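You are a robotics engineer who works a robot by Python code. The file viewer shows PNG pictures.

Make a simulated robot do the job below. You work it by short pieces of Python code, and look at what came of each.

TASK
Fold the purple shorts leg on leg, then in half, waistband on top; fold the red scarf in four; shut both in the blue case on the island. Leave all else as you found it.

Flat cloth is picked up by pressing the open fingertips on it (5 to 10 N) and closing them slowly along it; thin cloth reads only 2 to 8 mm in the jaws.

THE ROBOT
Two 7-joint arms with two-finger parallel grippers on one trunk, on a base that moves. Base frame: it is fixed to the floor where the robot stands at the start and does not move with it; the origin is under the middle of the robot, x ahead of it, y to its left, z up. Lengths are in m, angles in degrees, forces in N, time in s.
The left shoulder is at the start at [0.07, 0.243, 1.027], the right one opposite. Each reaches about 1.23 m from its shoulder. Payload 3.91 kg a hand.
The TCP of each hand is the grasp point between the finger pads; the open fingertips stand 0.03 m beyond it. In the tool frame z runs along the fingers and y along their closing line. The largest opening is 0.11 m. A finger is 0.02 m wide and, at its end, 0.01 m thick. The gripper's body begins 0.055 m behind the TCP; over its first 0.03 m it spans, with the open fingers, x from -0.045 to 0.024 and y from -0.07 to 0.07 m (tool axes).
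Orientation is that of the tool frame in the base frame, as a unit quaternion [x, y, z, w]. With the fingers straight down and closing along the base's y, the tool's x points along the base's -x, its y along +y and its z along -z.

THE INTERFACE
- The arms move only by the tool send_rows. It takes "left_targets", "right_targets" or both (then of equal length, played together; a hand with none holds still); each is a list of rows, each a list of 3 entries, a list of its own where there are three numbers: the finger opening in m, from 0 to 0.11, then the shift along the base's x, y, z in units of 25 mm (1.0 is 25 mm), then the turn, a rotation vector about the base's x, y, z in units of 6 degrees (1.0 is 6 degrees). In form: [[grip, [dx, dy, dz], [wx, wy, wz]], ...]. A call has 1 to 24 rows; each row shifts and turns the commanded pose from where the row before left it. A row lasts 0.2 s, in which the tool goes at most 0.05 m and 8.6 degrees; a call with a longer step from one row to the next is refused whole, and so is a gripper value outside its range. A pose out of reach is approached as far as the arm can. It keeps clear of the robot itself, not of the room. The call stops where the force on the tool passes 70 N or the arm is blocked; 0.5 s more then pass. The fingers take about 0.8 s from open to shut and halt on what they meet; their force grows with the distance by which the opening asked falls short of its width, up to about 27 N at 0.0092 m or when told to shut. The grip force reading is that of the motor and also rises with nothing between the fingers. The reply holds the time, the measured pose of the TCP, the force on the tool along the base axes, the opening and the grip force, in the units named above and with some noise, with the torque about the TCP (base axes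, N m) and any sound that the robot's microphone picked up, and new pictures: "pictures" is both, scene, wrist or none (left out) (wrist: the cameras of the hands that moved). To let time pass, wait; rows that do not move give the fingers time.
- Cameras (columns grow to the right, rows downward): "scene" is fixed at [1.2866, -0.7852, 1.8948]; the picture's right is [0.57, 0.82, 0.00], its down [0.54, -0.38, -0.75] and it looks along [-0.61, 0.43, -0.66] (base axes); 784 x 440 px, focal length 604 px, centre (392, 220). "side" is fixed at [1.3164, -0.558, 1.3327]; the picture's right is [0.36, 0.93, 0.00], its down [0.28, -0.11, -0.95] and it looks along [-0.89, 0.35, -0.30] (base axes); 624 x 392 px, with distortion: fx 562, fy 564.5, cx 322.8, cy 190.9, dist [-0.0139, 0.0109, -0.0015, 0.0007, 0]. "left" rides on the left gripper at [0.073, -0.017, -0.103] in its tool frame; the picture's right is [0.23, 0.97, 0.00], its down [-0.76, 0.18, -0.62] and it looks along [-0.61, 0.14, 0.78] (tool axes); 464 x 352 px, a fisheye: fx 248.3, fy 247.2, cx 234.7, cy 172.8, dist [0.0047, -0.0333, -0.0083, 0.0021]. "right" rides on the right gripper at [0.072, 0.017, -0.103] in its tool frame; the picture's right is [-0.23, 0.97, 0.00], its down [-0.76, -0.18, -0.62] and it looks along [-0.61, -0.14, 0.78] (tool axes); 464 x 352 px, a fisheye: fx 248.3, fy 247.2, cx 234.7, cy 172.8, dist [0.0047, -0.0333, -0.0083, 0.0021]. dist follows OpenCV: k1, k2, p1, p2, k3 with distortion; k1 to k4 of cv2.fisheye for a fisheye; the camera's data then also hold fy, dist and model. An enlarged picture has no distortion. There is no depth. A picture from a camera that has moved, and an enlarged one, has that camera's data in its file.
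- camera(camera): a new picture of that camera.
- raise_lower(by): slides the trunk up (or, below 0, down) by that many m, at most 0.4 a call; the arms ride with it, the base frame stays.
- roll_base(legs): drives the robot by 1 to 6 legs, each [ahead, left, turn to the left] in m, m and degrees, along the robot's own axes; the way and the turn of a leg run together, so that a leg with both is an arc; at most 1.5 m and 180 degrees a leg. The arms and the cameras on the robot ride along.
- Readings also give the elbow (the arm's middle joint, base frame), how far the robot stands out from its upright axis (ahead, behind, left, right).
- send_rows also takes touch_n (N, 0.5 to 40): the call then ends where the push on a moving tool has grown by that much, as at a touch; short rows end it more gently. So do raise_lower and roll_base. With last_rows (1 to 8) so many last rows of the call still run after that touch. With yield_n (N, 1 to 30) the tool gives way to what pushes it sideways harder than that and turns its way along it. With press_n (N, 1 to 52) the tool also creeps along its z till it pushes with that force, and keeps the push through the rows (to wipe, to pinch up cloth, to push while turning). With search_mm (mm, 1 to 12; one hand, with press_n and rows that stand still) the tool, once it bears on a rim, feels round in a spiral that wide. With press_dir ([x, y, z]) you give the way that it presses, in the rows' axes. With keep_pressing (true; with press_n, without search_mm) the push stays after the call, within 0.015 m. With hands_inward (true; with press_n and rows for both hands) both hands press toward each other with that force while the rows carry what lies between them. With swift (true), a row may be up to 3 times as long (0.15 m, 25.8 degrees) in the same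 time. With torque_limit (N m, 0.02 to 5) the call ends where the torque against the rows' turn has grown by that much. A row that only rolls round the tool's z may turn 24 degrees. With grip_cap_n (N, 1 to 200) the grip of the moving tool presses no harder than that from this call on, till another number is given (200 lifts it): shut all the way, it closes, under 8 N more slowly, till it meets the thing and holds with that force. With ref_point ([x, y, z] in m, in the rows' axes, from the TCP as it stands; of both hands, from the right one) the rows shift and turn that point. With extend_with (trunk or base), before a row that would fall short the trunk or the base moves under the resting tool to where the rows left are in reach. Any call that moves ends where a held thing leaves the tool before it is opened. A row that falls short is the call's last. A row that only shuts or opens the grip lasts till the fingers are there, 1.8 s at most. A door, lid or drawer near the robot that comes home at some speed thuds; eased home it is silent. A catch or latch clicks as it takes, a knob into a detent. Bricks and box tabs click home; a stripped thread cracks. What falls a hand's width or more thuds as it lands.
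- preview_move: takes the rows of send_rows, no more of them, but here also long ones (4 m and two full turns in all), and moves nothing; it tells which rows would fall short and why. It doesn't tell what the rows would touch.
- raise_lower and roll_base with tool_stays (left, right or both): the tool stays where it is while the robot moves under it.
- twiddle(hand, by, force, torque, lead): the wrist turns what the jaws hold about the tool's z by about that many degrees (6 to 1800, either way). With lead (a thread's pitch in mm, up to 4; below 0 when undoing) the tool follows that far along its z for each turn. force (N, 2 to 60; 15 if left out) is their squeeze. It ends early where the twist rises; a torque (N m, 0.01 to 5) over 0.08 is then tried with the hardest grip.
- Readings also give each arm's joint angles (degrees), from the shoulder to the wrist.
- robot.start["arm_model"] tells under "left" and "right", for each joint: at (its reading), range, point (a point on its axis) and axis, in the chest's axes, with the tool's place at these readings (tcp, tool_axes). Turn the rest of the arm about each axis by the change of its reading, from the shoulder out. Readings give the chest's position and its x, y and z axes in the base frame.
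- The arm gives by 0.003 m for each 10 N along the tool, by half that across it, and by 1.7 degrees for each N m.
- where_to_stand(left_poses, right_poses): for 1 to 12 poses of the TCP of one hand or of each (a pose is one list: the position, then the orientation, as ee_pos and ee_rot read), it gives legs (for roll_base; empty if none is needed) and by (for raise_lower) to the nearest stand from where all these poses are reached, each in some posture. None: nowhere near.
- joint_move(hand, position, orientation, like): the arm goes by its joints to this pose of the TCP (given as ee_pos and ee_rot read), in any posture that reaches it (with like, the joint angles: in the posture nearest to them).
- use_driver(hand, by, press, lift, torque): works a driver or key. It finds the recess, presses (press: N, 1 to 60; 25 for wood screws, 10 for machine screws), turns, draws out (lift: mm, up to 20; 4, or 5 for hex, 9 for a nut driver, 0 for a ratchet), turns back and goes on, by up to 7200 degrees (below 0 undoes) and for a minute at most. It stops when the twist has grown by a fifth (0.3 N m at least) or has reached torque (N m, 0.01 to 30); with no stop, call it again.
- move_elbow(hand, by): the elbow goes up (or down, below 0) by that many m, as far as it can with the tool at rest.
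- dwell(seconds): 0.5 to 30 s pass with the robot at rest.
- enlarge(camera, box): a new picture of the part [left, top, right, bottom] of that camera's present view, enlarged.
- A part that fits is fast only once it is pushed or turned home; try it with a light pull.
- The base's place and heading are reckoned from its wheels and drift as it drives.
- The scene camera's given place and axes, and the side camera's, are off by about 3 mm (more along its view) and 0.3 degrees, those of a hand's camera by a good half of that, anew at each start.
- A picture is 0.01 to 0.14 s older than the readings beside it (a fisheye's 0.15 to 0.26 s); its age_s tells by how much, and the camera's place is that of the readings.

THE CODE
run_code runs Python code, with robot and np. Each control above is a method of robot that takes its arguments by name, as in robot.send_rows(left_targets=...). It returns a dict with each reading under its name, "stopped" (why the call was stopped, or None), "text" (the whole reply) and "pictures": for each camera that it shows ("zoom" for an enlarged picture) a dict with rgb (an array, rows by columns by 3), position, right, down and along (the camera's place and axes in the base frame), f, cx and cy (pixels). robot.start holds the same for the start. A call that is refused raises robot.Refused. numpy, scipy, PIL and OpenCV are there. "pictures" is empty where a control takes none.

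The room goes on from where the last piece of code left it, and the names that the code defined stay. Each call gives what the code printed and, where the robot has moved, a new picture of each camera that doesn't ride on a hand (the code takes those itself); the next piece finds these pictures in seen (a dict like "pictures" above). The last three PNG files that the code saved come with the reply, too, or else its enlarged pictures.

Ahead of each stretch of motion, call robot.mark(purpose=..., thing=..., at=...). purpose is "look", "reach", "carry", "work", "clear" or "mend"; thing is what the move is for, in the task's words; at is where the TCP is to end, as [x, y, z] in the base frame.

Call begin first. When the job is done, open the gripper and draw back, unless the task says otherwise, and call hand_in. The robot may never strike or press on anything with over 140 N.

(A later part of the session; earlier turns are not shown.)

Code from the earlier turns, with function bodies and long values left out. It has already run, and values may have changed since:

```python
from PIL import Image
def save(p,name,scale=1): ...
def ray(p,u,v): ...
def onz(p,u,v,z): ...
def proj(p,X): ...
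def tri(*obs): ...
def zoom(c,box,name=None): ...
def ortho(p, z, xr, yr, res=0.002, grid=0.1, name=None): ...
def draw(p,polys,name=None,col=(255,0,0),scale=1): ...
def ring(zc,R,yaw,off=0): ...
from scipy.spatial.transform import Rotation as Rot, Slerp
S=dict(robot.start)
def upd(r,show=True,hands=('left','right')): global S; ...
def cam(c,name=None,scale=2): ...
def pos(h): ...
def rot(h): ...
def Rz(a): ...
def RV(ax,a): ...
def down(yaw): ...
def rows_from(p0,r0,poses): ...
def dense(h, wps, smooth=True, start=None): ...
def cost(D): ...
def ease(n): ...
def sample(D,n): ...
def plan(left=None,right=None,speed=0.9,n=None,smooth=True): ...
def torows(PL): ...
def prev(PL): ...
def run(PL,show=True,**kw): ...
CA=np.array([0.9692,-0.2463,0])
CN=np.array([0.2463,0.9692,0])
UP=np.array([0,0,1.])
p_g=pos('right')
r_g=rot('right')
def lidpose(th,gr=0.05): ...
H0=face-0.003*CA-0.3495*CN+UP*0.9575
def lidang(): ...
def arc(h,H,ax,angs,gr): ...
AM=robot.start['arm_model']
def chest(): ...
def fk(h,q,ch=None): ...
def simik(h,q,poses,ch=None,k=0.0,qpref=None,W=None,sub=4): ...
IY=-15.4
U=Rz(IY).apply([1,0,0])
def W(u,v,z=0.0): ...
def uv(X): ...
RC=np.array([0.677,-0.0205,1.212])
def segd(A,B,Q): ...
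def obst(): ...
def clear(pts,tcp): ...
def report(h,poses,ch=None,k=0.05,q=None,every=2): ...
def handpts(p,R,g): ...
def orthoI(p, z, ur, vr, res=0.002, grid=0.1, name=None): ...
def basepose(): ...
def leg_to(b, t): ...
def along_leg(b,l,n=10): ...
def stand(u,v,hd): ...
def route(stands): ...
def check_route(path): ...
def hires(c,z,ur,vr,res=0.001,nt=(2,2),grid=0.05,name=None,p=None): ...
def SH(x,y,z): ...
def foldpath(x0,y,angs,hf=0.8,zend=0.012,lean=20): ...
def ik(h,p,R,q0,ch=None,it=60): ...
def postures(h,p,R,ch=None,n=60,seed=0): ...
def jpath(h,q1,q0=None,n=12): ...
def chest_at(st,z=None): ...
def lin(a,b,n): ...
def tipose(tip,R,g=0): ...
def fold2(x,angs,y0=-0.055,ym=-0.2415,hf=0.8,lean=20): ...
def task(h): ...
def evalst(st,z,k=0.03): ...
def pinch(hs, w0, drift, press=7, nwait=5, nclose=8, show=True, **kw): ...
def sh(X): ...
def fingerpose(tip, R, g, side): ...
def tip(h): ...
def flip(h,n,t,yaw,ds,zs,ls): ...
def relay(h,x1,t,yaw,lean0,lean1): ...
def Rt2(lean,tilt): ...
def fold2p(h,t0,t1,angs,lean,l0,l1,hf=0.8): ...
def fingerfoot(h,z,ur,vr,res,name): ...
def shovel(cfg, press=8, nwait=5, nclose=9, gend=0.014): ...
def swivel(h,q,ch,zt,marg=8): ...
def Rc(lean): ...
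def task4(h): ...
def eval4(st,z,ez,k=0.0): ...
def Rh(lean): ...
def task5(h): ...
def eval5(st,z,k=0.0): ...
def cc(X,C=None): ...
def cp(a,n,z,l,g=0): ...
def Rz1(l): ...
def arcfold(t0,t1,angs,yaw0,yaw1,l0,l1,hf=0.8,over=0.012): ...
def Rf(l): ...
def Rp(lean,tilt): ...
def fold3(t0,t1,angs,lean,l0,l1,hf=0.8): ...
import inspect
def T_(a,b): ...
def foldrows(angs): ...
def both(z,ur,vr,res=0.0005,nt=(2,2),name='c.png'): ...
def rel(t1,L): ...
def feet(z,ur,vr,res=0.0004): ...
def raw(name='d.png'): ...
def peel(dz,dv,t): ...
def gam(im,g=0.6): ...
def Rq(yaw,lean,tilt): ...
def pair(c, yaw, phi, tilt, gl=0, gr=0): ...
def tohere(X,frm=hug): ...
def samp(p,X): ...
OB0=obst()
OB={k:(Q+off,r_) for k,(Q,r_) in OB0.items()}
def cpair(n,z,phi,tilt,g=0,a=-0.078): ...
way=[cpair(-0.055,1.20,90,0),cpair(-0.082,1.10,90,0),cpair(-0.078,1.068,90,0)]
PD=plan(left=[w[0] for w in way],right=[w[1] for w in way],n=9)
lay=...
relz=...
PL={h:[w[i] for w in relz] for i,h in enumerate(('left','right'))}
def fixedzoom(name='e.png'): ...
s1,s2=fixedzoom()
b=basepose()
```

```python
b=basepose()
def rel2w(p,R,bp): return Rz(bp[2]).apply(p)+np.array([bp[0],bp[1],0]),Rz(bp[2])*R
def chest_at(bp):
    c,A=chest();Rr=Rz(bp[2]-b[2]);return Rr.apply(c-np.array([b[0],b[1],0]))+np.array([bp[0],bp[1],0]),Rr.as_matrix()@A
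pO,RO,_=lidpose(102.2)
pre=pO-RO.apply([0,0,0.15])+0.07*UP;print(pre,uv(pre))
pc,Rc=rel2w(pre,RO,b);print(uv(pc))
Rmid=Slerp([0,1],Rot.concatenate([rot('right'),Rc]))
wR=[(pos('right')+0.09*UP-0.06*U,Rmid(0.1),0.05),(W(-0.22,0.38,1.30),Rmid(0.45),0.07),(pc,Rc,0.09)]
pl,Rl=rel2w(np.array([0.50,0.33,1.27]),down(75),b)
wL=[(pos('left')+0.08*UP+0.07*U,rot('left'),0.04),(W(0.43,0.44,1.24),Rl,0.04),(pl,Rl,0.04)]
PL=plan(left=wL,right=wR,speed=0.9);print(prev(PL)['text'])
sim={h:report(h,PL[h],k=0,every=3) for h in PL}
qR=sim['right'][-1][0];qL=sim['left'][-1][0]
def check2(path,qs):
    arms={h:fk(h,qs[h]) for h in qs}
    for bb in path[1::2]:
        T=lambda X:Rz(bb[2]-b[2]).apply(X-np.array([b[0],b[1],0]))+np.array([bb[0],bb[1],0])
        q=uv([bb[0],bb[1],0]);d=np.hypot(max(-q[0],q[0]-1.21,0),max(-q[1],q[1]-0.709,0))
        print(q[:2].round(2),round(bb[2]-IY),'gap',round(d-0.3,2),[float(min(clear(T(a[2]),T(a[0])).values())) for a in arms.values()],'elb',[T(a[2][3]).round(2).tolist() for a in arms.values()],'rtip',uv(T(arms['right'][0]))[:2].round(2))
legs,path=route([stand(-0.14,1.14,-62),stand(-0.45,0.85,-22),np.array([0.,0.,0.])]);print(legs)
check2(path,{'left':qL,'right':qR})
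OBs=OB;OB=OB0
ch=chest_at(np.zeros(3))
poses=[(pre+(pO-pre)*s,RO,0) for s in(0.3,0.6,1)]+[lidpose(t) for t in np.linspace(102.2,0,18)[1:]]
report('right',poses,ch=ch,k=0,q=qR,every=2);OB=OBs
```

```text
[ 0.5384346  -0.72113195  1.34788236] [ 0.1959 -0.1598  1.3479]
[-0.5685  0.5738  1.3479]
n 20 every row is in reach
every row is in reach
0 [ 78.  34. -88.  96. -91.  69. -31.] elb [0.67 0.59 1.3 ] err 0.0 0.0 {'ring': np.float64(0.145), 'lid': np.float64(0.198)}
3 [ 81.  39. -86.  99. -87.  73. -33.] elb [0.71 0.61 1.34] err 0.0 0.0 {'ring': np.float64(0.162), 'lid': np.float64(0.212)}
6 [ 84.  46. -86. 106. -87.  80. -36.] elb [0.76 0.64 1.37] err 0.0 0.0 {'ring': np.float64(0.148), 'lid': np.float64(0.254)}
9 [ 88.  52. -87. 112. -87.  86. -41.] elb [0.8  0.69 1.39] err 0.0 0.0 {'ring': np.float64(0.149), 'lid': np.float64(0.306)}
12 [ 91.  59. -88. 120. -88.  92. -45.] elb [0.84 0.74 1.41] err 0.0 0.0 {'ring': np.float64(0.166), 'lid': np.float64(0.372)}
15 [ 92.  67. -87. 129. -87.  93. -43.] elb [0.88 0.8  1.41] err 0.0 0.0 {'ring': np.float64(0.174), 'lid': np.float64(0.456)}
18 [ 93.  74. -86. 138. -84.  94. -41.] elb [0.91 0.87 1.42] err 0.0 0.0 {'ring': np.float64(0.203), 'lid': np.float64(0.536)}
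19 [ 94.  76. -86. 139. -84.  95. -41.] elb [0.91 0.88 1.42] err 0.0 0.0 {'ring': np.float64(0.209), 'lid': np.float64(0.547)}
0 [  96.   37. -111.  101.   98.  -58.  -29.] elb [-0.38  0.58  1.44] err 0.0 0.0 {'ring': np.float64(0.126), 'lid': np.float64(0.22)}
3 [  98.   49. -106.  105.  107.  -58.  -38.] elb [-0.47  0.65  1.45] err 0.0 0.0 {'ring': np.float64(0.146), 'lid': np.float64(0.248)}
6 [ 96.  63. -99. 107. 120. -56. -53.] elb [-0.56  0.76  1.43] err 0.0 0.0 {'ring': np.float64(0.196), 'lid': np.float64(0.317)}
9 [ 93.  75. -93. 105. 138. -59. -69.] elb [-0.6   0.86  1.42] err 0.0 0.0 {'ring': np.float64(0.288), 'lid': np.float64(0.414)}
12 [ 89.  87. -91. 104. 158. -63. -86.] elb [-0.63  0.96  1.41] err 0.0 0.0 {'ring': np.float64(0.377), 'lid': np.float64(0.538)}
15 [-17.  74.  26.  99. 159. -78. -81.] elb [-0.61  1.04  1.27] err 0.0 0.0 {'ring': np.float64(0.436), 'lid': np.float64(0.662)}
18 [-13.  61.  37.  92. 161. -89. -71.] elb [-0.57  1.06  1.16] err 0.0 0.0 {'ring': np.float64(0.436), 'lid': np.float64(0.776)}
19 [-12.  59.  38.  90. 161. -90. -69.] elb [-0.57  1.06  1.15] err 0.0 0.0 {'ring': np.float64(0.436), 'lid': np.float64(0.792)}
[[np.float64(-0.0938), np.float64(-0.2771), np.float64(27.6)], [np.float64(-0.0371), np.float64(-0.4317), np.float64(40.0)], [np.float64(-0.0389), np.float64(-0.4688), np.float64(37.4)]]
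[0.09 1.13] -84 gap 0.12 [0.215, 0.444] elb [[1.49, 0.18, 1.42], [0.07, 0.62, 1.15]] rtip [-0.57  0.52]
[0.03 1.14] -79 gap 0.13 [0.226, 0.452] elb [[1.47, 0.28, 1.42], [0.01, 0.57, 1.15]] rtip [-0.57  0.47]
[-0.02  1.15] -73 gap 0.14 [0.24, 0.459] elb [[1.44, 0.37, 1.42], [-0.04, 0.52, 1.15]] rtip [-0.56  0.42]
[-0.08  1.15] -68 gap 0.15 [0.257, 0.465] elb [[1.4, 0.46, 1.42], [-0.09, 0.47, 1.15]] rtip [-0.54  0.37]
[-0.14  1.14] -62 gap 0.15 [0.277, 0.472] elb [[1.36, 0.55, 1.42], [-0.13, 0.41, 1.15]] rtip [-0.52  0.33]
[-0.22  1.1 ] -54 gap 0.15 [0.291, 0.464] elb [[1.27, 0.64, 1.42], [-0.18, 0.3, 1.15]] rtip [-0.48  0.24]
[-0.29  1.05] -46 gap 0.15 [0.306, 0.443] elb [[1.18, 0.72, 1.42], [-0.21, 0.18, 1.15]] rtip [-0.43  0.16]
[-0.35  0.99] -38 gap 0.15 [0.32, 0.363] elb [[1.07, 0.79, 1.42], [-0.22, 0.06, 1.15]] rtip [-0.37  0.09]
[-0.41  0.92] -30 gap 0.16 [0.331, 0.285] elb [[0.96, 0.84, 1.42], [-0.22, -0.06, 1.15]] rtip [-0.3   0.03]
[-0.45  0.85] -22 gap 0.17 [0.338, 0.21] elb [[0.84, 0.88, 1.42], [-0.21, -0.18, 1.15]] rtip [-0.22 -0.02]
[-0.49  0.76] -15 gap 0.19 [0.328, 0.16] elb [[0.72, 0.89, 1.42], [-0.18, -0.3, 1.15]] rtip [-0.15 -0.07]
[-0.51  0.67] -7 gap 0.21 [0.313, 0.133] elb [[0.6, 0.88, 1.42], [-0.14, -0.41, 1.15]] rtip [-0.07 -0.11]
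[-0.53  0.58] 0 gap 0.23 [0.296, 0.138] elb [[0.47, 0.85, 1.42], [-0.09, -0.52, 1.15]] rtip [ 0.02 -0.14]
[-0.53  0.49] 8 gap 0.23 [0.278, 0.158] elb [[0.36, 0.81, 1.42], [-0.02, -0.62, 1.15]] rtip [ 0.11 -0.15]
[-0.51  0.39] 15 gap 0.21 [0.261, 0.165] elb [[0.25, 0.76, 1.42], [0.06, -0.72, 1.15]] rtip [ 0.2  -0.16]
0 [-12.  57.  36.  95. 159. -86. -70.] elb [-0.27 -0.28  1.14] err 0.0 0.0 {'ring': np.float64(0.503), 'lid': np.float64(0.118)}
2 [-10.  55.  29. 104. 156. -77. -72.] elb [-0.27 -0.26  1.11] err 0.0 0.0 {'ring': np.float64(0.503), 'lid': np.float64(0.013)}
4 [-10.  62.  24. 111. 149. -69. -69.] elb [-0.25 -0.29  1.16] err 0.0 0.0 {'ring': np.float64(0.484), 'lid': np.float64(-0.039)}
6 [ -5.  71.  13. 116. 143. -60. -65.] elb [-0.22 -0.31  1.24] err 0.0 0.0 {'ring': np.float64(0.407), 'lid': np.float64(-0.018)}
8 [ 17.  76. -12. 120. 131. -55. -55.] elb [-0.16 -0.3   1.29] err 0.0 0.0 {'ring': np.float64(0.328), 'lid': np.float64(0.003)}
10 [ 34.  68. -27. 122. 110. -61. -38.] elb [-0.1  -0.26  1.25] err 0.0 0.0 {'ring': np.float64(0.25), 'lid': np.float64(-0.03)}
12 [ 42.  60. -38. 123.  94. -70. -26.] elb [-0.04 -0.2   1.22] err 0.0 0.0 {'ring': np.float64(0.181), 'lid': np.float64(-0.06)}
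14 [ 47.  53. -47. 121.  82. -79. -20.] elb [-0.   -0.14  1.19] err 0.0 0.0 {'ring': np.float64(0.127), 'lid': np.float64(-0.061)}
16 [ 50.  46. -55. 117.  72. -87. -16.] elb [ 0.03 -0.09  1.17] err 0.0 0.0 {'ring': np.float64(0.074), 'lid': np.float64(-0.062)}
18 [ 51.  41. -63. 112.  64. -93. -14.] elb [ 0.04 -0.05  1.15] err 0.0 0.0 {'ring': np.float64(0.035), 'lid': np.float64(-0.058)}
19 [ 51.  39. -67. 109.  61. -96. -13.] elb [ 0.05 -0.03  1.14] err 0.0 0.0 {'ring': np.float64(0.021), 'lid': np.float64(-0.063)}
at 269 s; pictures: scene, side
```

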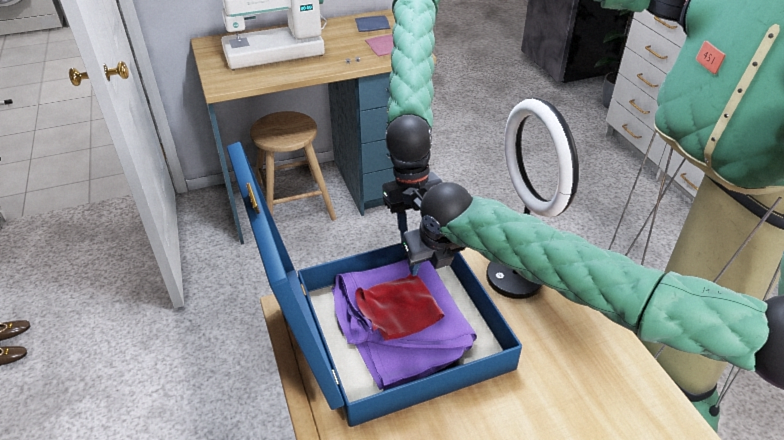

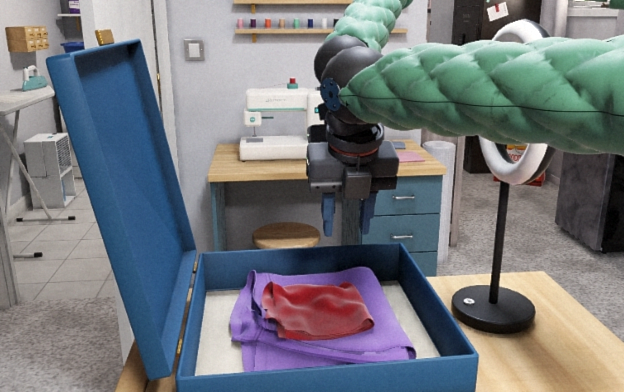

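```python
OB=OB0
def family(h,p,R,q0,ch,steps=40,ds=6):
    q,_=ik(h,p,R,q0,ch);out=[]
    if q is None: return out
    lo,hi=np.array(AM[h]['range']).T
    for sg in(1,-1):
        qq=q.copy();prevn=None;part=[]
        for _ in range(steps):
            pp,RR,pts,ax=fk(h,qq,ch);J=np.vstack([np.cross(ax,pp-pts).T,ax.T]);nv=np.linalg.svd(J)[2][-1]
            if prevn is None: nv=nv*sg*np.sign(nv[2])
            elif nv@prevn<0: nv=-nv
            prevn=nv;qn,_=ik(h,p,R,qq+ds*nv,ch)
            if qn is None or (qn>hi-2).any() or (qn<lo+2).any(): break
            qq=qn;part.append(qq.copy())
        out=out+[q]+part if sg==1 else part[::-1]+out
    return out
arcP=[lidpose(t) for t in np.linspace(102.2,0,18)[1:]]
for dz in(0,-0.13):
    c,A=chest_at(np.zeros(3));ch=(c+dz*UP,A);print('chest',ch[0])
    fam=family('right',pO,RO,[15.9,41.6,34.1,106.9,137.2,-83.6,-40.3],ch)
    for q in fam[::5]:
        o=simik('right',q,arcP,ch,0);Q=np.array([x[0] for x in o])
        print(q.round(0),'elb',fk('right',q,ch)[2][3].round(2),'| end',Q[-1].round(0),'elb',o[-1][1][3].round(2),'ring',clear(o[-1][1],o[-1][2])['ring'],'maxstep',np.abs(np.diff(np.vstack([q,Q]),axis=0)).max().round(0),'err',round(max(x[3] for x in o),4))
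OB=OBs
```

```text
chest [ 0.01613839 -0.00188739  1.4061    ]
[-15.  59.  28. 104. 161. -75. -77.] elb [ 0.05 -0.72  1.15] | end [ 52.  39. -68. 109.  62. -95. -13.] elb [ 0.44 -0.55  1.15] ring 0.021 maxstep 19.0 err 0.0002
[ -2.  46.  31. 104. 146. -82. -61.] elb [ 0.1  -0.64  1.04] | end [  47.   37.  -61.  109.   58. -100.  -15.] elb [ 0.42 -0.54  1.11] ring 0.021 maxstep 9.0 err 0.0
[ 10.  32.  38. 104. 133. -94. -48.] elb [ 0.19 -0.55  0.97] | end [  38.   32.  -49.  109.   51. -107.  -21.] elb [ 0.39 -0.5   1.05] ring 0.021 maxstep 7.0 err 0.0
[  23.   19.   48.  104.  122. -109.  -36.] elb [ 0.3  -0.44  0.96] | end [  33.   28.  -42.  109.   45. -112.  -25.] elb [ 0.37 -0.47  1.01] ring 0.021 maxstep 6.0 err 0.0
chest [ 0.01613839 -0.00188739  1.2761    ]
[ -7.  63.  32. 106. 162. -71. -64.] elb [ 0.08 -0.73  1.05] | end [-61. 143.  45. 118. 100. -56.  -7.] elb [ 0.49 -0.54  1.47] ring 0.062 maxstep 18.0 err 0.0493
[  7.  50.  33. 106. 146. -79. -49.] elb [ 0.15 -0.67  0.95] | end [  59.   39.  -63.  114.   70. -104.   -9.] elb [ 0.46 -0.56  1.07] ring 0.021 maxstep 10.0 err 0.0
[ 20.  36.  38. 106. 133. -90. -36.] elb [ 0.25 -0.58  0.89] | end [  51.   35.  -53.  114.   65. -112.  -13.] elb [ 0.45 -0.53  1.  ] ring 0.021 maxstep 7.0 err 0.0
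[  34.   23.   46.  106.  121. -105.  -24.] elb [ 0.37 -0.48  0.89] | end [  51.   35.  -52.  114.   64. -112.  -13.] elb [ 0.45 -0.53  1.  ] ring 0.021 maxstep 7.0 err 0.0
at 269 s; pictures: none, as the robot has not moved
```

```python
TG=7.0
tabp=p_g.copy();tabp[2]=0.966
r_c=RV(CA,TG)*r_g;p_c=tabp+RV(CA,TG).apply(p_g-tabp)+0.001*CN
def lidpose2(th,gr=0.05,H=None,pc_=None,rc_=None,ax=None):
    R=RV(CA,th);return (H0+R.apply(p_c-H0),R*r_c,gr)
def lidpts(th):
    e=RV(CA,th).apply(CN);nn=RV(CA,th).apply(UP)
    return np.array([H0+a*CA+s*e+0.012*nn for a in np.linspace(-0.173,0.173,15) for s in np.linspace(0,0.347,15)])
ch=chest_at(np.zeros(3));pO,RO,_=lidpose2(102.2)
fam=family('right',pO,RO,[-2,46,31,104,146,-82,-61],ch)
ths=np.linspace(102.2,0,18)[1:]
for q in fam[::3]:
    o=simik('right',q,[lidpose2(t) for t in ths],ch,0);Q=np.array([x[0] for x in o]);cl=[]
    for t,x in zip(ths,o):
        pts=x[1];cl.append(min(segd(pts[1],pts[3],lidpts(t))-0.065,segd(pts[3],pts[5],lidpts(t))-0.058)-0.012)
    OB=OB0;rg=clear(o[-1][1],o[-1][2])['ring'];OB=OBs
    print(q.round(0),'elb',fk('right',q,ch)[2][3].round(2),'| end',Q[-1].round(0),'elb',o[-1][1][3].round(2),'ring',rg,'lid',round(min(cl),3),'maxstep',np.abs(np.diff(np.vstack([q,Q]),axis=0)).max().round(0),'j6min',Q[:,5].min().round())
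```

```text
[-10.  53.  27. 104. 162. -75. -74.] elb [ 0.06 -0.68  1.1 ] | end [ 50.  41. -65. 110.  63. -89. -15.] elb [ 0.42 -0.57  1.14] ring 0.038 lid 0.11 maxstep 13.0 j6min -89.0
[ -3.  45.  30. 104. 152. -79. -65.] elb [ 0.09 -0.64  1.04] | end [ 46.  39. -60. 110.  60. -92. -16.] elb [ 0.41 -0.56  1.11] ring 0.038 lid 0.089 maxstep 9.0 j6min -92.0
[  4.  37.  34. 104. 143. -85. -56.] elb [ 0.14 -0.58  0.99] | end [ 40.  37. -53. 110.  57. -97. -19.] elb [ 0.39 -0.54  1.08] ring 0.038 lid 0.058 maxstep 7.0 j6min -97.0
[ 11.  28.  39. 104. 135. -92. -48.] elb [ 0.19 -0.52  0.96] | end [  34.   32.  -45.  110.   52. -103.  -23.] elb [ 0.37 -0.51  1.03] ring 0.038 lid 0.019 maxstep 6.0 j6min -103.0
[  18.   21.   45.  104.  128. -100.  -40.] elb [ 0.26 -0.46  0.95] | end [  29.   27.  -36.  110.   45. -109.  -29.] elb [ 0.34 -0.47  0.99] ring 0.038 lid -0.006 maxstep 6.0 j6min -109.0
[  26.   14.   51.  104.  122. -109.  -34.] elb [ 0.33 -0.4   0.95] | end [  26.   23.  -31.  110.   41. -112.  -33.] elb [ 0.33 -0.43  0.97] ring 0.038 lid -0.021 maxstep 6.0 j6min -112.0
at 269 s; pictures: none, as the robot has not moved
```

```python
TG=6.0
r_c=RV(CA,TG)*r_g;p_c=tabp+RV(CA,TG).apply(p_g-tabp)+0.001*CN
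pO,RO,_=lidpose2(102.2)
qO,_=ik('right',pO,RO,[-1,44,31,104,148,-81,-62],ch)
pre=pO-0.13*CN+0.02*UP
qpre=simik('right',qO,[(pre,RO,0)],ch,0)[-1][0];print(qO.round(0),qpre.round(0),uv(pre))
pc,Rc=rel2w(pre,RO,b)
Rmid=Slerp([0,1],Rot.concatenate([rot('right'),Rc]))
wR=[(pos('right')+0.08*UP-0.05*U,Rmid(0.08),0.05),(W(-0.17,0.39,1.26),Rmid(0.33),0.09)]
pl,_=rel2w(np.array([0.58,0.36,1.27]),down(75),b)
wL=[(pos('left')+0.08*UP+0.06*U,rot('left'),0.04),(W(0.42,0.43,1.24),rot('left'),0.04),(pl,rot('left'),0.04)]
PL=plan(left=wL,right=wR,speed=0.9);print(prev(PL)['text'])
sim={h:report(h,PL[h],k=0,every=4) for h in PL}
jpath('right',qpre,sim['right'][-1][0],8)
check2(path,{'left':sim['left'][-1][0],'right':qpre})
```

```text
[ -1.  43.  31. 104. 149. -81. -62.] [ -2.  48.  38.  92. 154. -92. -61.] [ 0.1952 -0.1429  1.3283]
n 13 every row is in reach
every row is in reach
0 [ 78.  35. -88.  96. -91.  70. -31.] elb [0.67 0.59 1.31] err 0.0 0.0 {'ring': np.float64(0.146), 'lid': np.float64(0.199)}
4 [ 82.  47. -84. 106. -85.  75. -33.] elb [0.77 0.65 1.35] err 0.0 0.0 {'ring': np.float64(0.148), 'lid': np.float64(0.254)}
8 [ 85.  64. -81. 117. -79.  79. -38.] elb [0.87 0.77 1.38] err 0.0 0.0 {'ring': np.float64(0.188), 'lid': np.float64(0.365)}
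12 [ 86.  79. -79. 127. -74.  81. -43.] elb [0.92 0.9  1.4 ] err 0.0 0.0 {'ring': np.float64(0.252), 'lid': np.float64(0.487)}
0 [  96.   36. -112.  100.   98.  -59.  -29.] elb [-0.38  0.58  1.44] err 0.0 0.0 {'ring': np.float64(0.124), 'lid': np.float64(0.219)}
4 [  98.   47. -107.  105.  105.  -58.  -37.] elb [-0.46  0.64  1.45] err 0.0 0.0 {'ring': np.float64(0.141), 'lid': np.float64(0.246)}
8 [  97.   61. -102.  109.  115.  -56.  -49.] elb [-0.54  0.74  1.44] err 0.0 0.0 {'ring': np.float64(0.168), 'lid': np.float64(0.308)}
12 [ 95.  71. -98. 109. 126. -57. -60.] elb [-0.59  0.82  1.42] err 0.0 0.0 {'ring': np.float64(0.225), 'lid': np.float64(0.373)}
0.0 tcp [-0.17  0.39  1.26] dev 0.0 elb [-0.59  0.82  1.42] tilt 44 {'ring': np.float64(0.225), 'lid': np.float64(0.373)}
0.12 tcp [-0.14  0.38  1.3 ] dev 0.05 elb [-0.58  0.79  1.39] tilt 51 {'ring': np.float64(0.221), 'lid': np.float64(0.355)}
0.25 tcp [-0.13  0.37  1.33] dev 0.08 elb [-0.56  0.78  1.34] tilt 59 {'ring': np.float64(0.23), 'lid': np.float64(0.35)}
0.38 tcp [-0.14  0.37  1.36] dev 0.1 elb [-0.55  0.78  1.29] tilt 68 {'ring': np.float64(0.252), 'lid': np.float64(0.36)}
0.5 tcp [-0.18  0.38  1.38] dev 0.12 elb [-0.54  0.8   1.23] tilt 77 {'ring': np.float64(0.287), 'lid': np.float64(0.389)}
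0.62 tcp [-0.25  0.39  1.38] dev 0.11 elb [-0.54  0.83  1.18] tilt 86 {'ring': np.float64(0.336), 'lid': np.float64(0.442)}
0.75 tcp [-0.34  0.42  1.37] dev 0.1 elb [-0.53  0.88  1.13] tilt 95 {'ring': np.float64(0.399), 'lid': np.float64(0.526)}
0.88 tcp [-0.45  0.48  1.35] dev 0.06 elb [-0.52  0.94  1.09] tilt 102 {'ring': np.float64(0.432), 'lid': np.float64(0.638)}
1.0 tcp [-0.55  0.57  1.33] dev 0.0 elb [-0.51  1.01  1.06] tilt 108 {'ring': np.float64(0.436), 'lid': np.float64(0.772)}
[0.09 1.13] -84 gap 0.12 [0.251, 0.444] elb [[1.5, 0.21, 1.4], [0.12, 0.56, 1.06]] rtip [-0.55  0.52]
[0.03 1.14] -79 gap 0.13 [0.255, 0.452] elb [[1.48, 0.3, 1.4], [0.06, 0.52, 1.06]] rtip [-0.55  0.47]
[-0.02  1.15] -73 gap 0.14 [0.263, 0.458] elb [[1.45, 0.4, 1.4], [0.02, 0.48, 1.06]] rtip [-0.54  0.42]
[-0.08  1.15] -68 gap 0.15 [0.275, 0.465] elb [[1.41, 0.49, 1.4], [-0.02, 0.43, 1.06]] rtip [-0.53  0.38]
[-0.14  1.14] -62 gap 0.15 [0.29, 0.471] elb [[1.36, 0.57, 1.4], [-0.06, 0.38, 1.06]] rtip [-0.51  0.33]
[-0.22  1.1 ] -54 gap 0.15 [0.304, 0.463] elb [[1.27, 0.67, 1.4], [-0.11, 0.28, 1.06]] rtip [-0.47  0.25]
[-0.29  1.05] -46 gap 0.15 [0.318, 0.428] elb [[1.17, 0.75, 1.4], [-0.14, 0.17, 1.06]] rtip [-0.42  0.17]
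[-0.35  0.99] -38 gap 0.15 [0.333, 0.349] elb [[1.06, 0.82, 1.4], [-0.15, 0.06, 1.06]] rtip [-0.36  0.1 ]
[-0.41  0.92] -30 gap 0.16 [0.348, 0.269] elb [[0.95, 0.87, 1.4], [-0.15, -0.05, 1.06]] rtip [-0.29  0.04]
[-0.45  0.85] -22 gap 0.17 [0.361, 0.193] elb [[0.83, 0.9, 1.4], [-0.14, -0.16, 1.06]] rtip [-0.21 -0.01]
[-0.49  0.76] -15 gap 0.19 [0.359, 0.14] elb [[0.7, 0.91, 1.4], [-0.12, -0.27, 1.06]] rtip [-0.14 -0.05]
[-0.51  0.67] -7 gap 0.21 [0.352, 0.111] elb [[0.57, 0.9, 1.4], [-0.08, -0.38, 1.06]] rtip [-0.06 -0.09]
[-0.53  0.58] 0 gap 0.23 [0.339, 0.116] elb [[0.45, 0.87, 1.4], [-0.03, -0.48, 1.06]] rtip [ 0.02 -0.12]
[-0.53  0.49] 8 gap 0.23 [0.322, 0.136] elb [[0.33, 0.83, 1.4], [0.03, -0.57, 1.06]] rtip [ 0.11 -0.14]
[-0.51  0.39] 15 gap 0.21 [0.304, 0.143] elb [[0.22, 0.77, 1.4], [0.1, -0.66, 1.06]] rtip [ 0.2  -0.14]
at 269 s; pictures: scene, side
```

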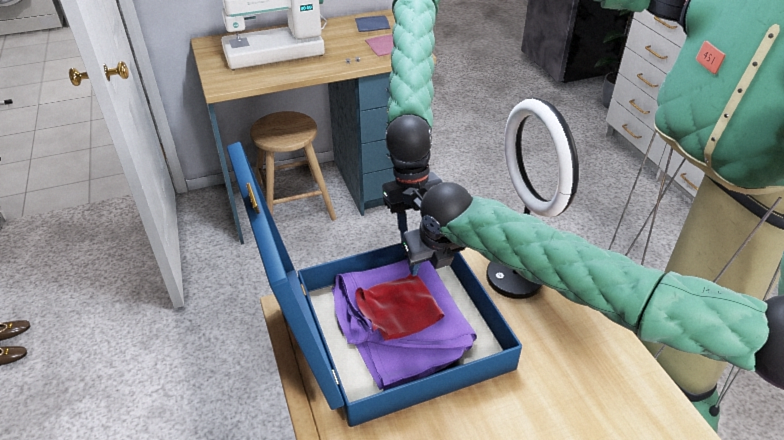

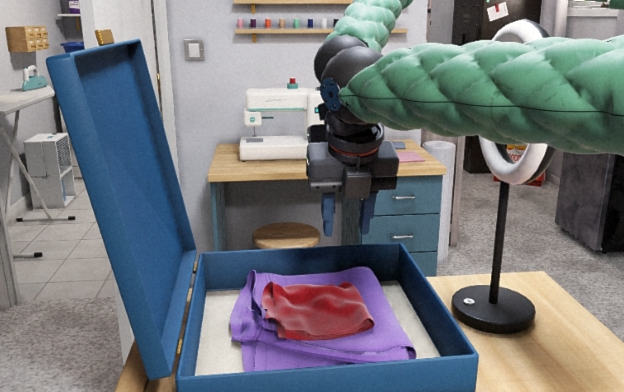

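```python
pre=pO-0.135*CN+0.055*UP
qpre=simik('right',qO,[(pre,RO,0)],ch,0)[-1][0];print(qpre.round(0))
pc,Rc=rel2w(pre,RO,b)
robot.mark(purpose="clear",thing="red scarf",at=[float(x) for x in PL['right'][-1][0]])
run(PL)
robot.mark(purpose="reach",thing="blue case",at=[float(x) for x in pc])
r=upd(robot.joint_move(hand='right',position=[float(x) for x in pc],orientation=[float(x) for x in Rc.as_quat()],like=[float(x) for x in qpre]),True,('left','right'))
print(S['chest position'],S['stands out'])
legs,path=route([stand(-0.14,1.14,-62),stand(-0.45,0.85,-22),np.array([0.,0.,0.])]);legs=[[float(x) for x in l] for l in legs];print(legs)
check_route(path)
```

```text
[ -1.  50.  39.  92. 155. -90. -58.]
t 272.8 stopped: None
  left [1.03, -0.1302, 1.2705] [0.132, 0.977, 0.023, -0.169] F [0.6, -1.0, 0.4] w 0.0397 g 0.0 elb [1.518, 0.124, 1.402] q [85.7, 78.9, -79.3, 126.7, -73.8, 81.1, -43.2]
  right [0.332, -0.0927, 1.2599] [0.147, 0.915, -0.088, 0.366] F [0.0, 0.5, 0.3] w 0.0907 g 0.2 elb [0.042, 0.438, 1.425] q [96.5, 70.6, -98.3, 109.7, 125.8, -56.9, -59.1]
  > left joints allow a turn about the tool's z of: [130.0, -210.0]
  > right joints allow a turn about the tool's z of: [250.0, -110.0]
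Traceback (most recent call last):
  File "code134", line 7, in <module>
    r=upd(robot.joint_move(hand='right',position=[float(x) for x in pc],orientation=[float(x) for x in Rc.as_quat()],like=[float(x) for x in qpre]),True,('left','right'))
          ~~~~~~~~~~~~~~~~^^^^^^^^^^^^^^^^^^^^^^^^^^^^^^^^^^^^^^^^^^^^^^^^^^^^^^^^^^^^^^^^^^^^^^^^^^^^^^^^^^^^^^^^^^^^^^^^^^^^^^^^^^^^^^^^^^^^^^^^^
Refused: it found no way there; nothing moved
at 273 s; pictures: scene, side
```

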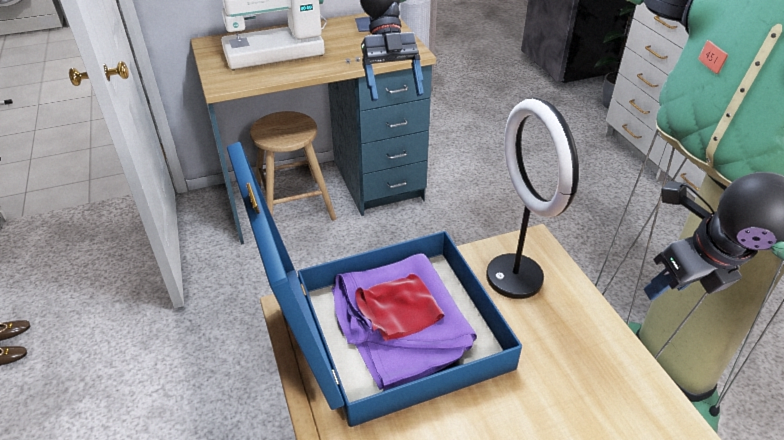

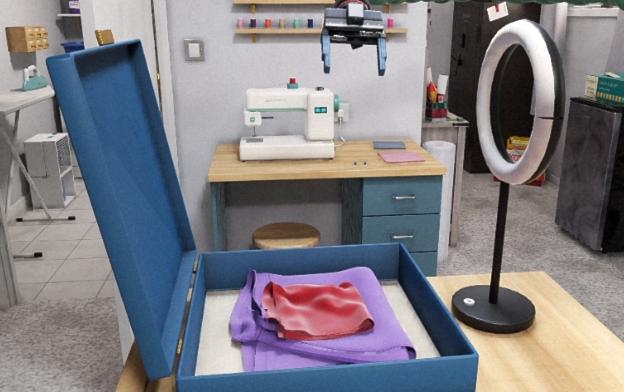

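```python
print(S['chest position'])
P_=plan(right=[(pc,Rc,0.09)],speed=0.9);print(prev(P_)['text'])
fam=family('right',pc,Rc,qpre)
for q in fam[::3]:
    p0=pos('right');q0=np.array(S['right_joint angles']);dev=[];zz=[]
    for s in np.linspace(0,1,21):
        p=fk('right',q0+(q-q0)*s)[0];dev.append(segd(p0,pc,p[None]));zz.append(p[2])
    print(q.round(0),'elb',fk('right',q)[2][3].round(2),'dev',round(max(dev),3),'zmin',round(min(zz),3))
```

```text
[0.8281, 0.5133, 1.4052]
n 12 every row is in reach
every row is in reach
Traceback (most recent call last):
  File "code135", line 3, in <module>
    fam=family('right',pc,Rc,qpre)
TypeError: family() missing 1 required positional argument: 'ch'
at 273 s; pictures: scene, side
```

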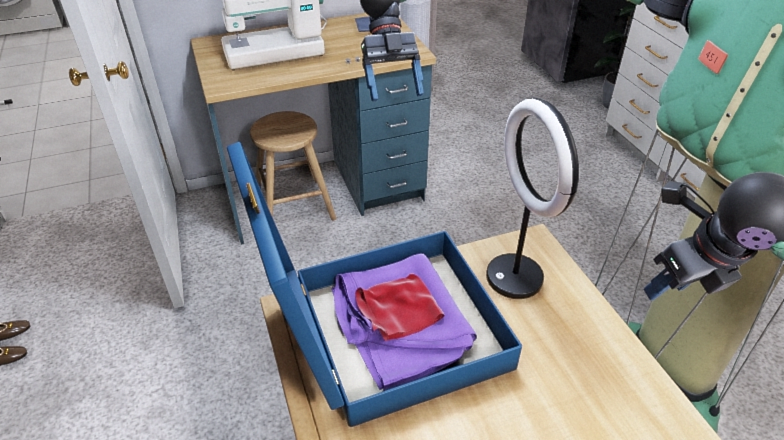

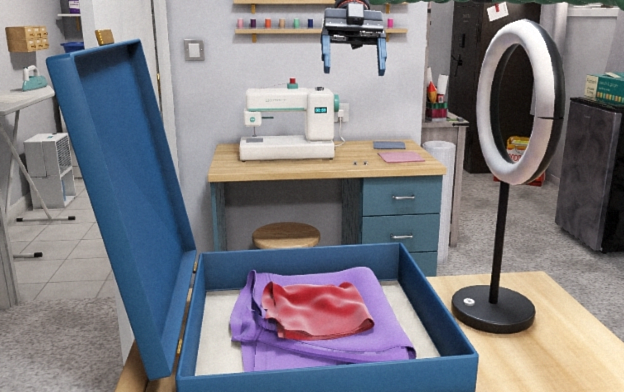

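```python
fam=family('right',pc,Rc,qpre,None)
for q in fam[::2]:
    p0=pos('right');q0=np.array(S['right_joint angles']);dev=[];zz=[]
    for s in np.linspace(0,1,21):
        p=fk('right',q0+(q-q0)*s)[0];dev.append(segd(p0,pc,p[None]));zz.append(p[2])
    print(q.round(0),'elb',fk('right',q)[2][3].round(2),'dev',round(max(dev),3),'zmin',round(min(zz),3))
print(pc,Rc.as_quat(),fk('right',qpre)[0])
```

```text
[ -6.  55.  37.  92. 161. -88. -65.] elb [0.14 0.63 1.12] dev 0.098 zmin 1.267
[  0.  50.  38.  92. 155. -90. -59.] elb [0.16 0.6  1.08] dev 0.13 zmin 1.267
[  6.  45.  41.  92. 149. -93. -53.] elb [0.18 0.55 1.05] dev 0.164 zmin 1.267
[ 12.  40.  43.  92. 144. -97. -47.] elb [0.19 0.51 1.03] dev 0.199 zmin 1.267
[  18.   36.   46.   92.  138. -102.  -41.] elb [0.21 0.45 1.01] dev 0.236 zmin 1.267
[  23.   32.   50.   92.  133. -107.  -36.] elb [0.23 0.4  1.01] dev 0.273 zmin 1.267
[  29.   27.   54.   92.  128. -112.  -31.] elb [0.25 0.34 1.01] dev 0.31 zmin 1.267
[0.00692313 0.18361461 1.36328641] [ 0.14602128  0.5692223  -0.20563899  0.7825448 ] [0.00882902 0.18913918 1.36489738]
at 273 s; pictures: none, as the robot has not moved
```

```python
ch=chest_at(np.zeros(3))
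cands=[]
for roll,back,up in[(-20,0.11,0.09),(-35,0.10,0.13),(-50,0.08,0.16)]:
    R2=RV(CA,roll)*RO;p2=pO-back*CN+up*UP
    q2=simik('right',qO,[(pO+(p2-pO)*s,Slerp([0,1],Rot.concatenate([RO,R2]))(s),0) for s in(0.25,0.5,0.75,1)],ch,0)[-1][0]
    pw,Rw=rel2w(p2,R2,b)
    dev=[];zz=[]
    for s in np.linspace(0,1,21):
        p=fk('right',q0+(q2-q0)*s)[0];dev.append(segd(p0,pw,p[None]));zz.append(p[2])
    print(roll,q2.round(0),uv(p2).round(2),'elb',fk('right',q2)[2][3].round(2),'dev',round(max(dev),3),round(min(zz),3))
    cands.append((pw,Rw,q2))
```

```text
-20 [ -2.  60.  38.  95. 146. -93. -58.] [ 0.19 -0.12  1.4 ] elb [0.11 0.62 1.15] dev 0.096 1.267
-35 [ -3.  68.  38.  96. 141. -96. -56.] [ 0.19 -0.11  1.44] elb [0.08 0.62 1.22] dev 0.07 1.267
-50 [ -3.  76.  37.  98. 135. -98. -55.] [ 0.19 -0.09  1.47] elb [0.06 0.63 1.29] dev 0.043 1.267
at 273 s; pictures: none, as the robot has not moved
```

```python
for pw,Rw,q2 in cands[:2]:
    try:
        robot.mark(purpose="reach",thing="blue case",at=[float(x) for x in pw])
        r=upd(robot.joint_move(hand='right',position=[float(x) for x in pw],orientation=[float(x) for x in Rw.as_quat()],like=[float(x) for x in q2]),True,('left','right'));break
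    except robot.Refused as e: print('refused',e)
print(S['chest position'],S['stands out'])
legs,path=route([stand(-0.14,1.14,-62),stand(-0.45,0.85,-22),np.array([0.,0.,0.])]);legs=[[float(x) for x in l] for l in legs];print(legs)
check_route(path)
```

```text
t 277.9 stopped: None
  left [1.0287, -0.1299, 1.2703] [0.132, 0.977, 0.023, -0.168] F [0.6, -1.2, 0.7] w 0.0397 g 0.0 elb [1.517, 0.123, 1.404] q [86.2, 78.8, -80.3, 126.3, -73.8, 80.8, -43.5]
  right [0.0291, 0.1724, 1.3984] [0.18, 0.695, -0.178, 0.673] F [0.2, 0.5, 0.4] w 0.0907 g 0.1 elb [0.08, 0.718, 1.482] q [52.4, 103.9, -61.4, 95.9, 7.1, 81.7, 80.6]
[0.8268, 0.5165, 1.4066] [0.64, 0.27, 0.85, 0.92]
[[-0.0938, -0.2771, 27.6], [-0.0371, -0.4317, 40.0], [-0.0389, -0.4688, 37.4]]
[0.09 1.13] -84 gap 0.12 [np.float64(0.255), np.float64(0.453)] elbows [[0.88, 1.0], [-0.68, 1.05]]
[0.03 1.14] -79 gap 0.13 [np.float64(0.259), np.float64(0.46)] elbows [[0.83, 1.09], [-0.72, 0.98]]
[-0.02  1.15] -73 gap 0.14 [np.float64(0.268), np.float64(0.468)] elbows [[0.77, 1.17], [-0.76, 0.92]]
[-0.08  1.15] -68 gap 0.15 [np.float64(0.28), np.float64(0.474)] elbows [[0.71, 1.25], [-0.8, 0.85]]
[-0.14  1.14] -62 gap 0.15 [np.float64(0.295), np.float64(0.481)] elbows [[0.64, 1.32], [-0.82, 0.77]]
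[-0.22  1.1 ] -54 gap 0.15 [np.float64(0.309), np.float64(0.472)] elbows [[0.53, 1.38], [-0.84, 0.64]]
[-0.29  1.05] -46 gap 0.15 [np.float64(0.323), np.float64(0.435)] elbows [[0.41, 1.43], [-0.84, 0.51]]
[-0.35  0.99] -38 gap 0.15 [np.float64(0.338), np.float64(0.358)] elbows [[0.29, 1.47], [-0.82, 0.38]]
[-0.41  0.92] -30 gap 0.16 [np.float64(0.353), np.float64(0.282)] elbows [[0.16, 1.48], [-0.79, 0.25]]
[-0.45  0.85] -22 gap 0.17 [np.float64(0.366), np.float64(0.209)] elbows [[0.03, 1.48], [-0.74, 0.13]]
[-0.49  0.76] -15 gap 0.19 [np.float64(0.363), np.float64(0.159)] elbows [[-0.09, 1.45], [-0.68, 0.01]]
[-0.51  0.67] -7 gap 0.21 [np.float64(0.355), np.float64(0.129)] elbows [[-0.21, 1.41], [-0.6, -0.1]]
[-0.53  0.58] 0 gap 0.23 [np.float64(0.342), np.float64(0.131)] elbows [[-0.32, 1.35], [-0.51, -0.19]]
[-0.53  0.49] 8 gap 0.23 [np.float64(0.325), np.float64(0.148)] elbows [[-0.42, 1.27], [-0.41, -0.28]]
[-0.51  0.39] 15 gap 0.21 [np.float64(0.307), np.float64(0.155)] elbows [[-0.52, 1.19], [-0.3, -0.35]]
at 278 s; pictures: scene, side
```

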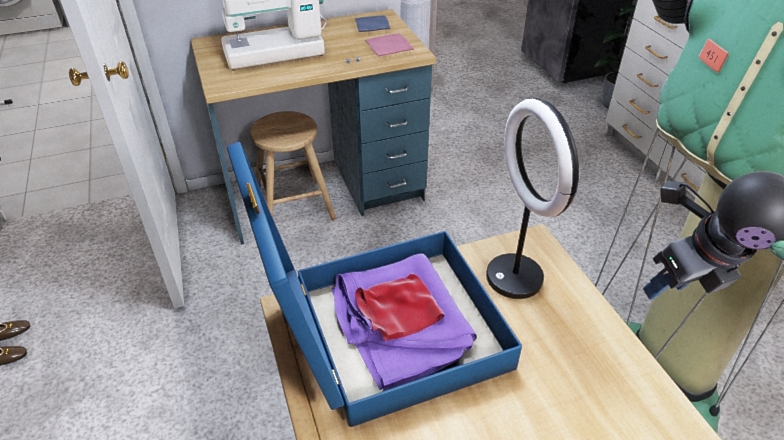

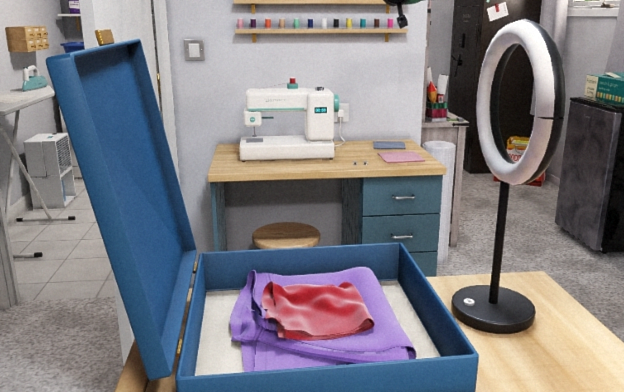

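```python
b=basepose();ch=chest_at(np.zeros(3));OB=OB0
R2=RV(CA,-20)*RO;p2=pO-0.11*CN+0.09*UP
app=[(p2+(pO-p2)*s,Slerp([0,1],Rot.concatenate([R2,RO]))(s),0) for s in(0.25,0.5,0.75,1)]
for k_ in(0,0.05):
    print('k',k_)
    o=simik('right',S['right_joint angles'],app+[lidpose2(t) for t in ths],ch,k_)
    for i,(t,x) in enumerate(zip([102.2]*4+list(ths),o)):
        pts=x[1];cl=min(segd(pts[1],pts[3],lidpts(t))-0.065,segd(pts[3],pts[5],lidpts(t))-0.058)-0.012
        if i%2==0 or i==3: print(round(t),x[0].round(0),'elb',pts[3].round(2),'lid',round(cl,3),'ring',clear(pts,x[2])['ring'],round(x[3],4),round(x[4],1))
fam=family('right',*lidpose2(0)[:2],o[-1][0],ch)
for q in fam[::3]: print(q.round(0),fk('right',q,ch)[2][3].round(2))
OB=OBs
```

```text
k 0
102 [ 52. 102. -64.  97.  11.  80.  77.] elb [ 0.02 -0.78  1.47] lid 0.229 ring 0.511 0.0 0.0
102 [ 51.  98. -70. 102.  20.  77.  67.] elb [ 0.05 -0.78  1.45] lid 0.16 ring 0.511 0.0 0.0
102 [ 51.  96. -72. 103.  25.  77.  62.] elb [ 0.06 -0.78  1.43] lid 0.133 ring 0.511 0.0 0.0
96 [ 52.  96. -69. 106.  19.  70.  65.] elb [ 0.07 -0.78  1.43] lid 0.133 ring 0.511 0.0 0.0
84 [ 53.  93. -64. 112.   5.  57.  76.] elb [ 0.08 -0.78  1.42] lid 0.133 ring 0.446 0.0 0.0
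72 [ 55.  88. -61. 117. -15.  47.  94.] elb [ 0.12 -0.78  1.4 ] lid 0.133 ring 0.369 0.0 0.0
60 [ 60.  81. -63. 120. -41.  44. 117.] elb [ 0.18 -0.77  1.37] lid 0.133 ring 0.292 0.0 0.0
48 [ 66.  73. -68. 122. -64.  47. 138.] elb [ 0.25 -0.75  1.34] lid 0.133 ring 0.22 0.0 0.0
36 [ 69.  65. -74. 121. -81.  53. 153.] elb [ 0.32 -0.72  1.33] lid 0.133 ring 0.159 0.0 0.0
24 [ 71.  57. -80. 119. -93.  61. 162.] elb [ 0.38 -0.68  1.31] lid 0.133 ring 0.108 0.0 0.0
12 [  71.   50.  -86.  115. -102.   68.  168.] elb [ 0.43 -0.63  1.29] lid 0.133 ring 0.057 0.0 0.0
0 [  61.   43.  -80.  109. -112.   82.  169.] elb [ 0.44 -0.58  1.21] lid 0.133 ring 0.035 0.0 0.0
k 0.05
102 [ 50. 102. -63.  97.  12.  80.  76.] elb [ 0.02 -0.78  1.47] lid 0.229 ring 0.511 0.0 0.0
102 [ 47.  98. -66. 102.  21.  78.  66.] elb [ 0.05 -0.78  1.45] lid 0.16 ring 0.511 0.0 0.0
102 [ 45.  96. -67. 103.  25.  77.  61.] elb [ 0.07 -0.78  1.44] lid 0.133 ring 0.511 0.0 0.0
96 [ 44.  96. -63. 106.  20.  70.  65.] elb [ 0.07 -0.78  1.44] lid 0.133 ring 0.511 0.0 0.0
84 [ 43.  94. -55. 112.   6.  57.  75.] elb [ 0.08 -0.78  1.43] lid 0.133 ring 0.446 0.0 0.0
72 [ 43.  88. -49. 117. -16.  47.  95.] elb [ 0.12 -0.78  1.39] lid 0.133 ring 0.369 0.0 0.0
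60 [ 49.  80. -50. 120. -44.  46. 120.] elb [ 0.18 -0.77  1.35] lid 0.133 ring 0.292 0.0 0.0
48 [ 56.  72. -57. 122. -67.  50. 140.] elb [ 0.25 -0.75  1.31] lid 0.133 ring 0.22 0.0 0.0
36 [ 60.  64. -63. 121. -84.  58. 154.] elb [ 0.31 -0.71  1.29] lid 0.133 ring 0.159 0.0 0.0
24 [ 61.  56. -68. 119. -96.  66. 162.] elb [ 0.37 -0.67  1.26] lid 0.133 ring 0.108 0.0 0.0
12 [  61.   49.  -73.  115. -105.   75.  166.] elb [ 0.41 -0.62  1.23] lid 0.133 ring 0.057 0.0 0.0
0 [  60.   43.  -78.  109. -112.   83.  169.] elb [ 0.44 -0.58  1.2 ] lid 0.133 ring 0.035 0.0 0.0
[  63.   43.  -82.  109. -111.   80.  170.] [ 0.45 -0.58  1.22]
[  53.   41.  -70.  109. -115.   87.  166.] [ 0.42 -0.57  1.16]
[  45.   38.  -59.  109. -121.   95.  163.] [ 0.4  -0.55  1.11]
[  37.   33.  -47.  109. -127.  102.  158.] [ 0.37 -0.51  1.05]
[  30.   27.  -37.  109. -134.  109.  152.] [ 0.34 -0.47  1.  ]
at 278 s; pictures: none, as the robot has not moved
```

```python
OB=OB0
import itertools
qn=np.array(S['right_joint angles'],float)
for bp in[(0,0,0),(0,-0.1,0),(0,0.08,0),(0.05,0,0),(-0.07,0,0),(0,0,-12),(0,0,12),(0.0,0.08,-12),(0.05,0.1,-15),(-0.07,-0.1,0)]:
    bp=np.array(bp,float);ch_=chest_at(bp);p_,R_,_,_=fk('right',qn,ch_)
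    sl=Slerp([0,1],Rot.concatenate([R_,RO]))
    app_=[(p_+(pO-p_)*s,sl(s),0) for s in(0.25,0.5,0.75,1)]
    o=simik('right',qn,app_+[lidpose2(t) for t in ths],ch_,0);Q=np.array([x[0] for x in o])
    print(bp,'tcp',uv(p_).round(2),'j7',Q[-7:,6].round(0),'end',Q[-1].round(0),'elbz',round(o[-1][1][3][2],2),'j6min',Q[:,5].min().round())
OB=OBs
```

```text
[0. 0. 0.] tcp [ 0.19 -0.12  1.41] j7 [153. 158. 162. 166. 168. 169. 169.] end [  61.   43.  -80.  109. -112.   82.  169.] elbz 1.21 j6min 44.0
[ 0.  -0.1  0. ] tcp [ 0.21 -0.22  1.41] j7 [166. 169. 169. 169. 169. 169. 169.] end [  48.   29.  -64.  106. -123.   95.  169.] elbz 1.1 j6min 35.0
[0.   0.08 0.  ] tcp [ 0.17 -0.04  1.41] j7 [142. 148. 153. 157. 160. 162. 164.] end [  65.   50.  -85.  110. -108.   77.  164.] elbz 1.25 j6min 50.0
[0.05 0.   0.  ] tcp [ 0.23 -0.11  1.41] j7 [156. 162. 166. 169. 169. 169. 169.] end [  48.   42.  -66.  115. -119.   91.  169.] elbz 1.14 j6min 42.0
[-0.07  0.    0.  ] tcp [ 0.12 -0.14  1.41] j7 [147. 152. 156. 160. 163. 165. 166.] end [  79.   39. -101.   99. -100.   68.  166.] elbz 1.32 j6min 46.0
[  0.   0. -12.] tcp [ 0.06 -0.26  1.41] j7 [148. 154. 158. 162. 166. 168. 169.] end [  80.   27. -103.  102. -102.   69.  169.] elbz 1.31 j6min 44.0
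[ 0.  0. 12.] tcp [0.28 0.04 1.41] j7 [154. 159. 162. 164. 165. 166. 166.] end [  34.   51.  -48.  116. -119.   92.  166.] elbz 1.13 j6min 34.0
[  0.     0.08 -12.  ] tcp [ 0.04 -0.18  1.41] j7 [139. 145. 150. 154. 158. 161. 163.] end [  82.   34. -106.  103.  -99.   66.  163.] elbz 1.34 j6min 52.0
[  0.05   0.1  -15.  ] tcp [ 0.05 -0.18  1.41] j7 [140. 145. 151. 155. 159. 162. 164.] end [  80.   35. -104.  108. -103.   68.  164.] elbz 1.32 j6min 53.0
[-0.07 -0.1   0.  ] tcp [ 0.15 -0.24  1.41] j7 [157. 162. 166. 169. 169. 169. 169.] end [ 108.   13. -143.   96.  -69.   35.  169.] elbz 1.54 j6min 35.0
at 278 s; pictures: none, as the robot has not moved
```

```python
OB=OB0
for bp in[(0,0.14,-8),(0,0.18,-10),(0.03,0.18,-10),(0.04,0.22,-12),(0.06,0.26,-15),(0.08,0.3,-18),(0.0,0.22,-10)]:
    bp=np.array(bp,float);ch_=chest_at(bp);p_,R_,_,_=fk('right',qn,ch_)
    sl=Slerp([0,1],Rot.concatenate([R_,RO]))
    app_=[(p_+(pO-p_)*s,sl(s),0) for s in(0.25,0.5,0.75,1)]
    o=simik('right',qn,app_+[lidpose2(t) for t in ths],ch_,0);Q=np.array([x[0] for x in o])
    cl=min(min(segd(x[1][1],x[1][3],lidpts(t))-0.065,segd(x[1][3],x[1][5],lidpts(t))-0.058)-0.012 for t,x in zip([102.2]*4+list(ths),o))
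    print(bp,uv([bp[0],bp[1],0]).round(2),'tcp',uv(p_).round(2),'open',Q[3].round(0),'end',Q[-1].round(0),'elbz',round(o[-1][1][3][2],2),'j6min',Q[:,5].min().round(),'lid',round(cl,2),'step',np.abs(np.diff(Q[3:],axis=0)).max().round())
OB=OBs
```

```text
[ 0.    0.14 -8.  ] [-0.55  0.53  0.  ] tcp [ 0.07 -0.08  1.41] open [ 51.  83. -64.  83.  16.  88.  76.] end [  74.   45.  -95.  105. -103.   72.  158.] elbz 1.29 j6min 57.0 lid 0.13 step 9.0
[  0.     0.18 -10.  ] [-0.56  0.57  0.  ] tcp [ 0.04 -0.06  1.41] open [ 52.  78. -62.  77.  13.  92.  80.] end [  74.   46.  -95.  104. -102.   71.  153.] elbz 1.3 j6min 60.0 lid 0.12 step 8.0
[  0.03   0.18 -10.  ] [-0.53  0.57  0.  ] tcp [ 0.07 -0.05  1.41] open [ 51.  82. -63.  80.  15.  92.  78.] end [  72.   48.  -93.  108. -104.   73.  155.] elbz 1.28 j6min 59.0 lid 0.12 step 9.0
[  0.04   0.22 -12.  ] [-0.53  0.62  0.  ] tcp [ 0.04 -0.03  1.41] open [ 53.  78. -61.  74.  13.  96.  81.] end [  71.   49.  -92.  107. -104.   73.  151.] elbz 1.29 j6min 62.0 lid 0.1 step 8.0
[  0.06   0.26 -15.  ] [-0.53  0.66  0.  ] tcp [ 0.02 -0.02  1.41] open [ 54.  74. -60.  68.  10. 101.  85.] end [  71.   50.  -92.  107. -103.   73.  148.] elbz 1.29 j6min 65.0 lid 0.08 step 8.0
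[  0.08   0.3  -18.  ] [-0.52  0.7   0.  ] tcp [-0.01 -0.    1.41] open [ 57.  69. -58.  60.   7. 106.  89.] end [  71.   50.  -92.  106. -103.   73.  143.] elbz 1.29 j6min 67.0 lid 0.06 step 8.0
[  0.     0.22 -10.  ] [-0.57  0.6   0.  ] tcp [ 0.03 -0.02  1.41] open [ 53.  77. -61.  70.  12.  97.  82.] end [  73.   49.  -93.  103. -102.   72.  149.] elbz 1.29 j6min 63.0 lid 0.1 step 8.0
at 278 s; pictures: none, as the robot has not moved
```

```python
END=np.array([0.0,0.17,-12.0])
legs,path=route([stand(-0.20,1.11,-54),END]);legs=[[float(x) for x in l] for l in legs];print(legs)
check2(path,{h:S[h+'_joint angles'] for h in('left','right')})
```

```text
[[-0.1037, -0.3391, 35.6], [-0.0925, -0.6825, 57.4]]
[0.08 1.13] -82 gap 0.12 [0.258, 0.451] elb [[1.5, 0.24, 1.4], [0.0, 0.66, 1.48]] rtip [-0.52  0.51]
[0.01 1.14] -75 gap 0.13 [0.268, 0.456] elb [[1.47, 0.36, 1.4], [-0.07, 0.59, 1.48]] rtip [-0.51  0.45]
[-0.06  1.14] -68 gap 0.13 [0.284, 0.46] elb [[1.42, 0.48, 1.4], [-0.13, 0.51, 1.48]] rtip [-0.49  0.39]
[-0.13  1.13] -61 gap 0.14 [0.303, 0.464] elb [[1.36, 0.58, 1.4], [-0.19, 0.42, 1.48]] rtip [-0.47  0.33]
[-0.2   1.11] -54 gap 0.15 [0.326, 0.466] elb [[1.29, 0.68, 1.4], [-0.23, 0.33, 1.48]] rtip [-0.43  0.27]
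[-0.31  1.03] -43 gap 0.15 [0.337, 0.401] elb [[1.12, 0.79, 1.4], [-0.29, 0.15, 1.48]] rtip [-0.38  0.17]
[-0.41  0.94] -31 gap 0.17 [0.35, 0.302] elb [[0.94, 0.87, 1.4], [-0.31, -0.04, 1.48]] rtip [-0.3   0.07]
[-0.49  0.82] -20 gap 0.2 [0.362, 0.211] elb [[0.75, 0.91, 1.4], [-0.3, -0.23, 1.48]] rtip [-0.2 -0. ]
[-0.54  0.69] -8 gap 0.24 [0.363, 0.143] elb [[0.56, 0.91, 1.4], [-0.24, -0.42, 1.48]] rtip [-0.1  -0.06]
[-0.56  0.56] 3 gap 0.26 [0.353, 0.127] elb [[0.36, 0.88, 1.4], [-0.16, -0.59, 1.48]] rtip [ 0.02 -0.09]
at 278 s; pictures: none, as the robot has not moved
```

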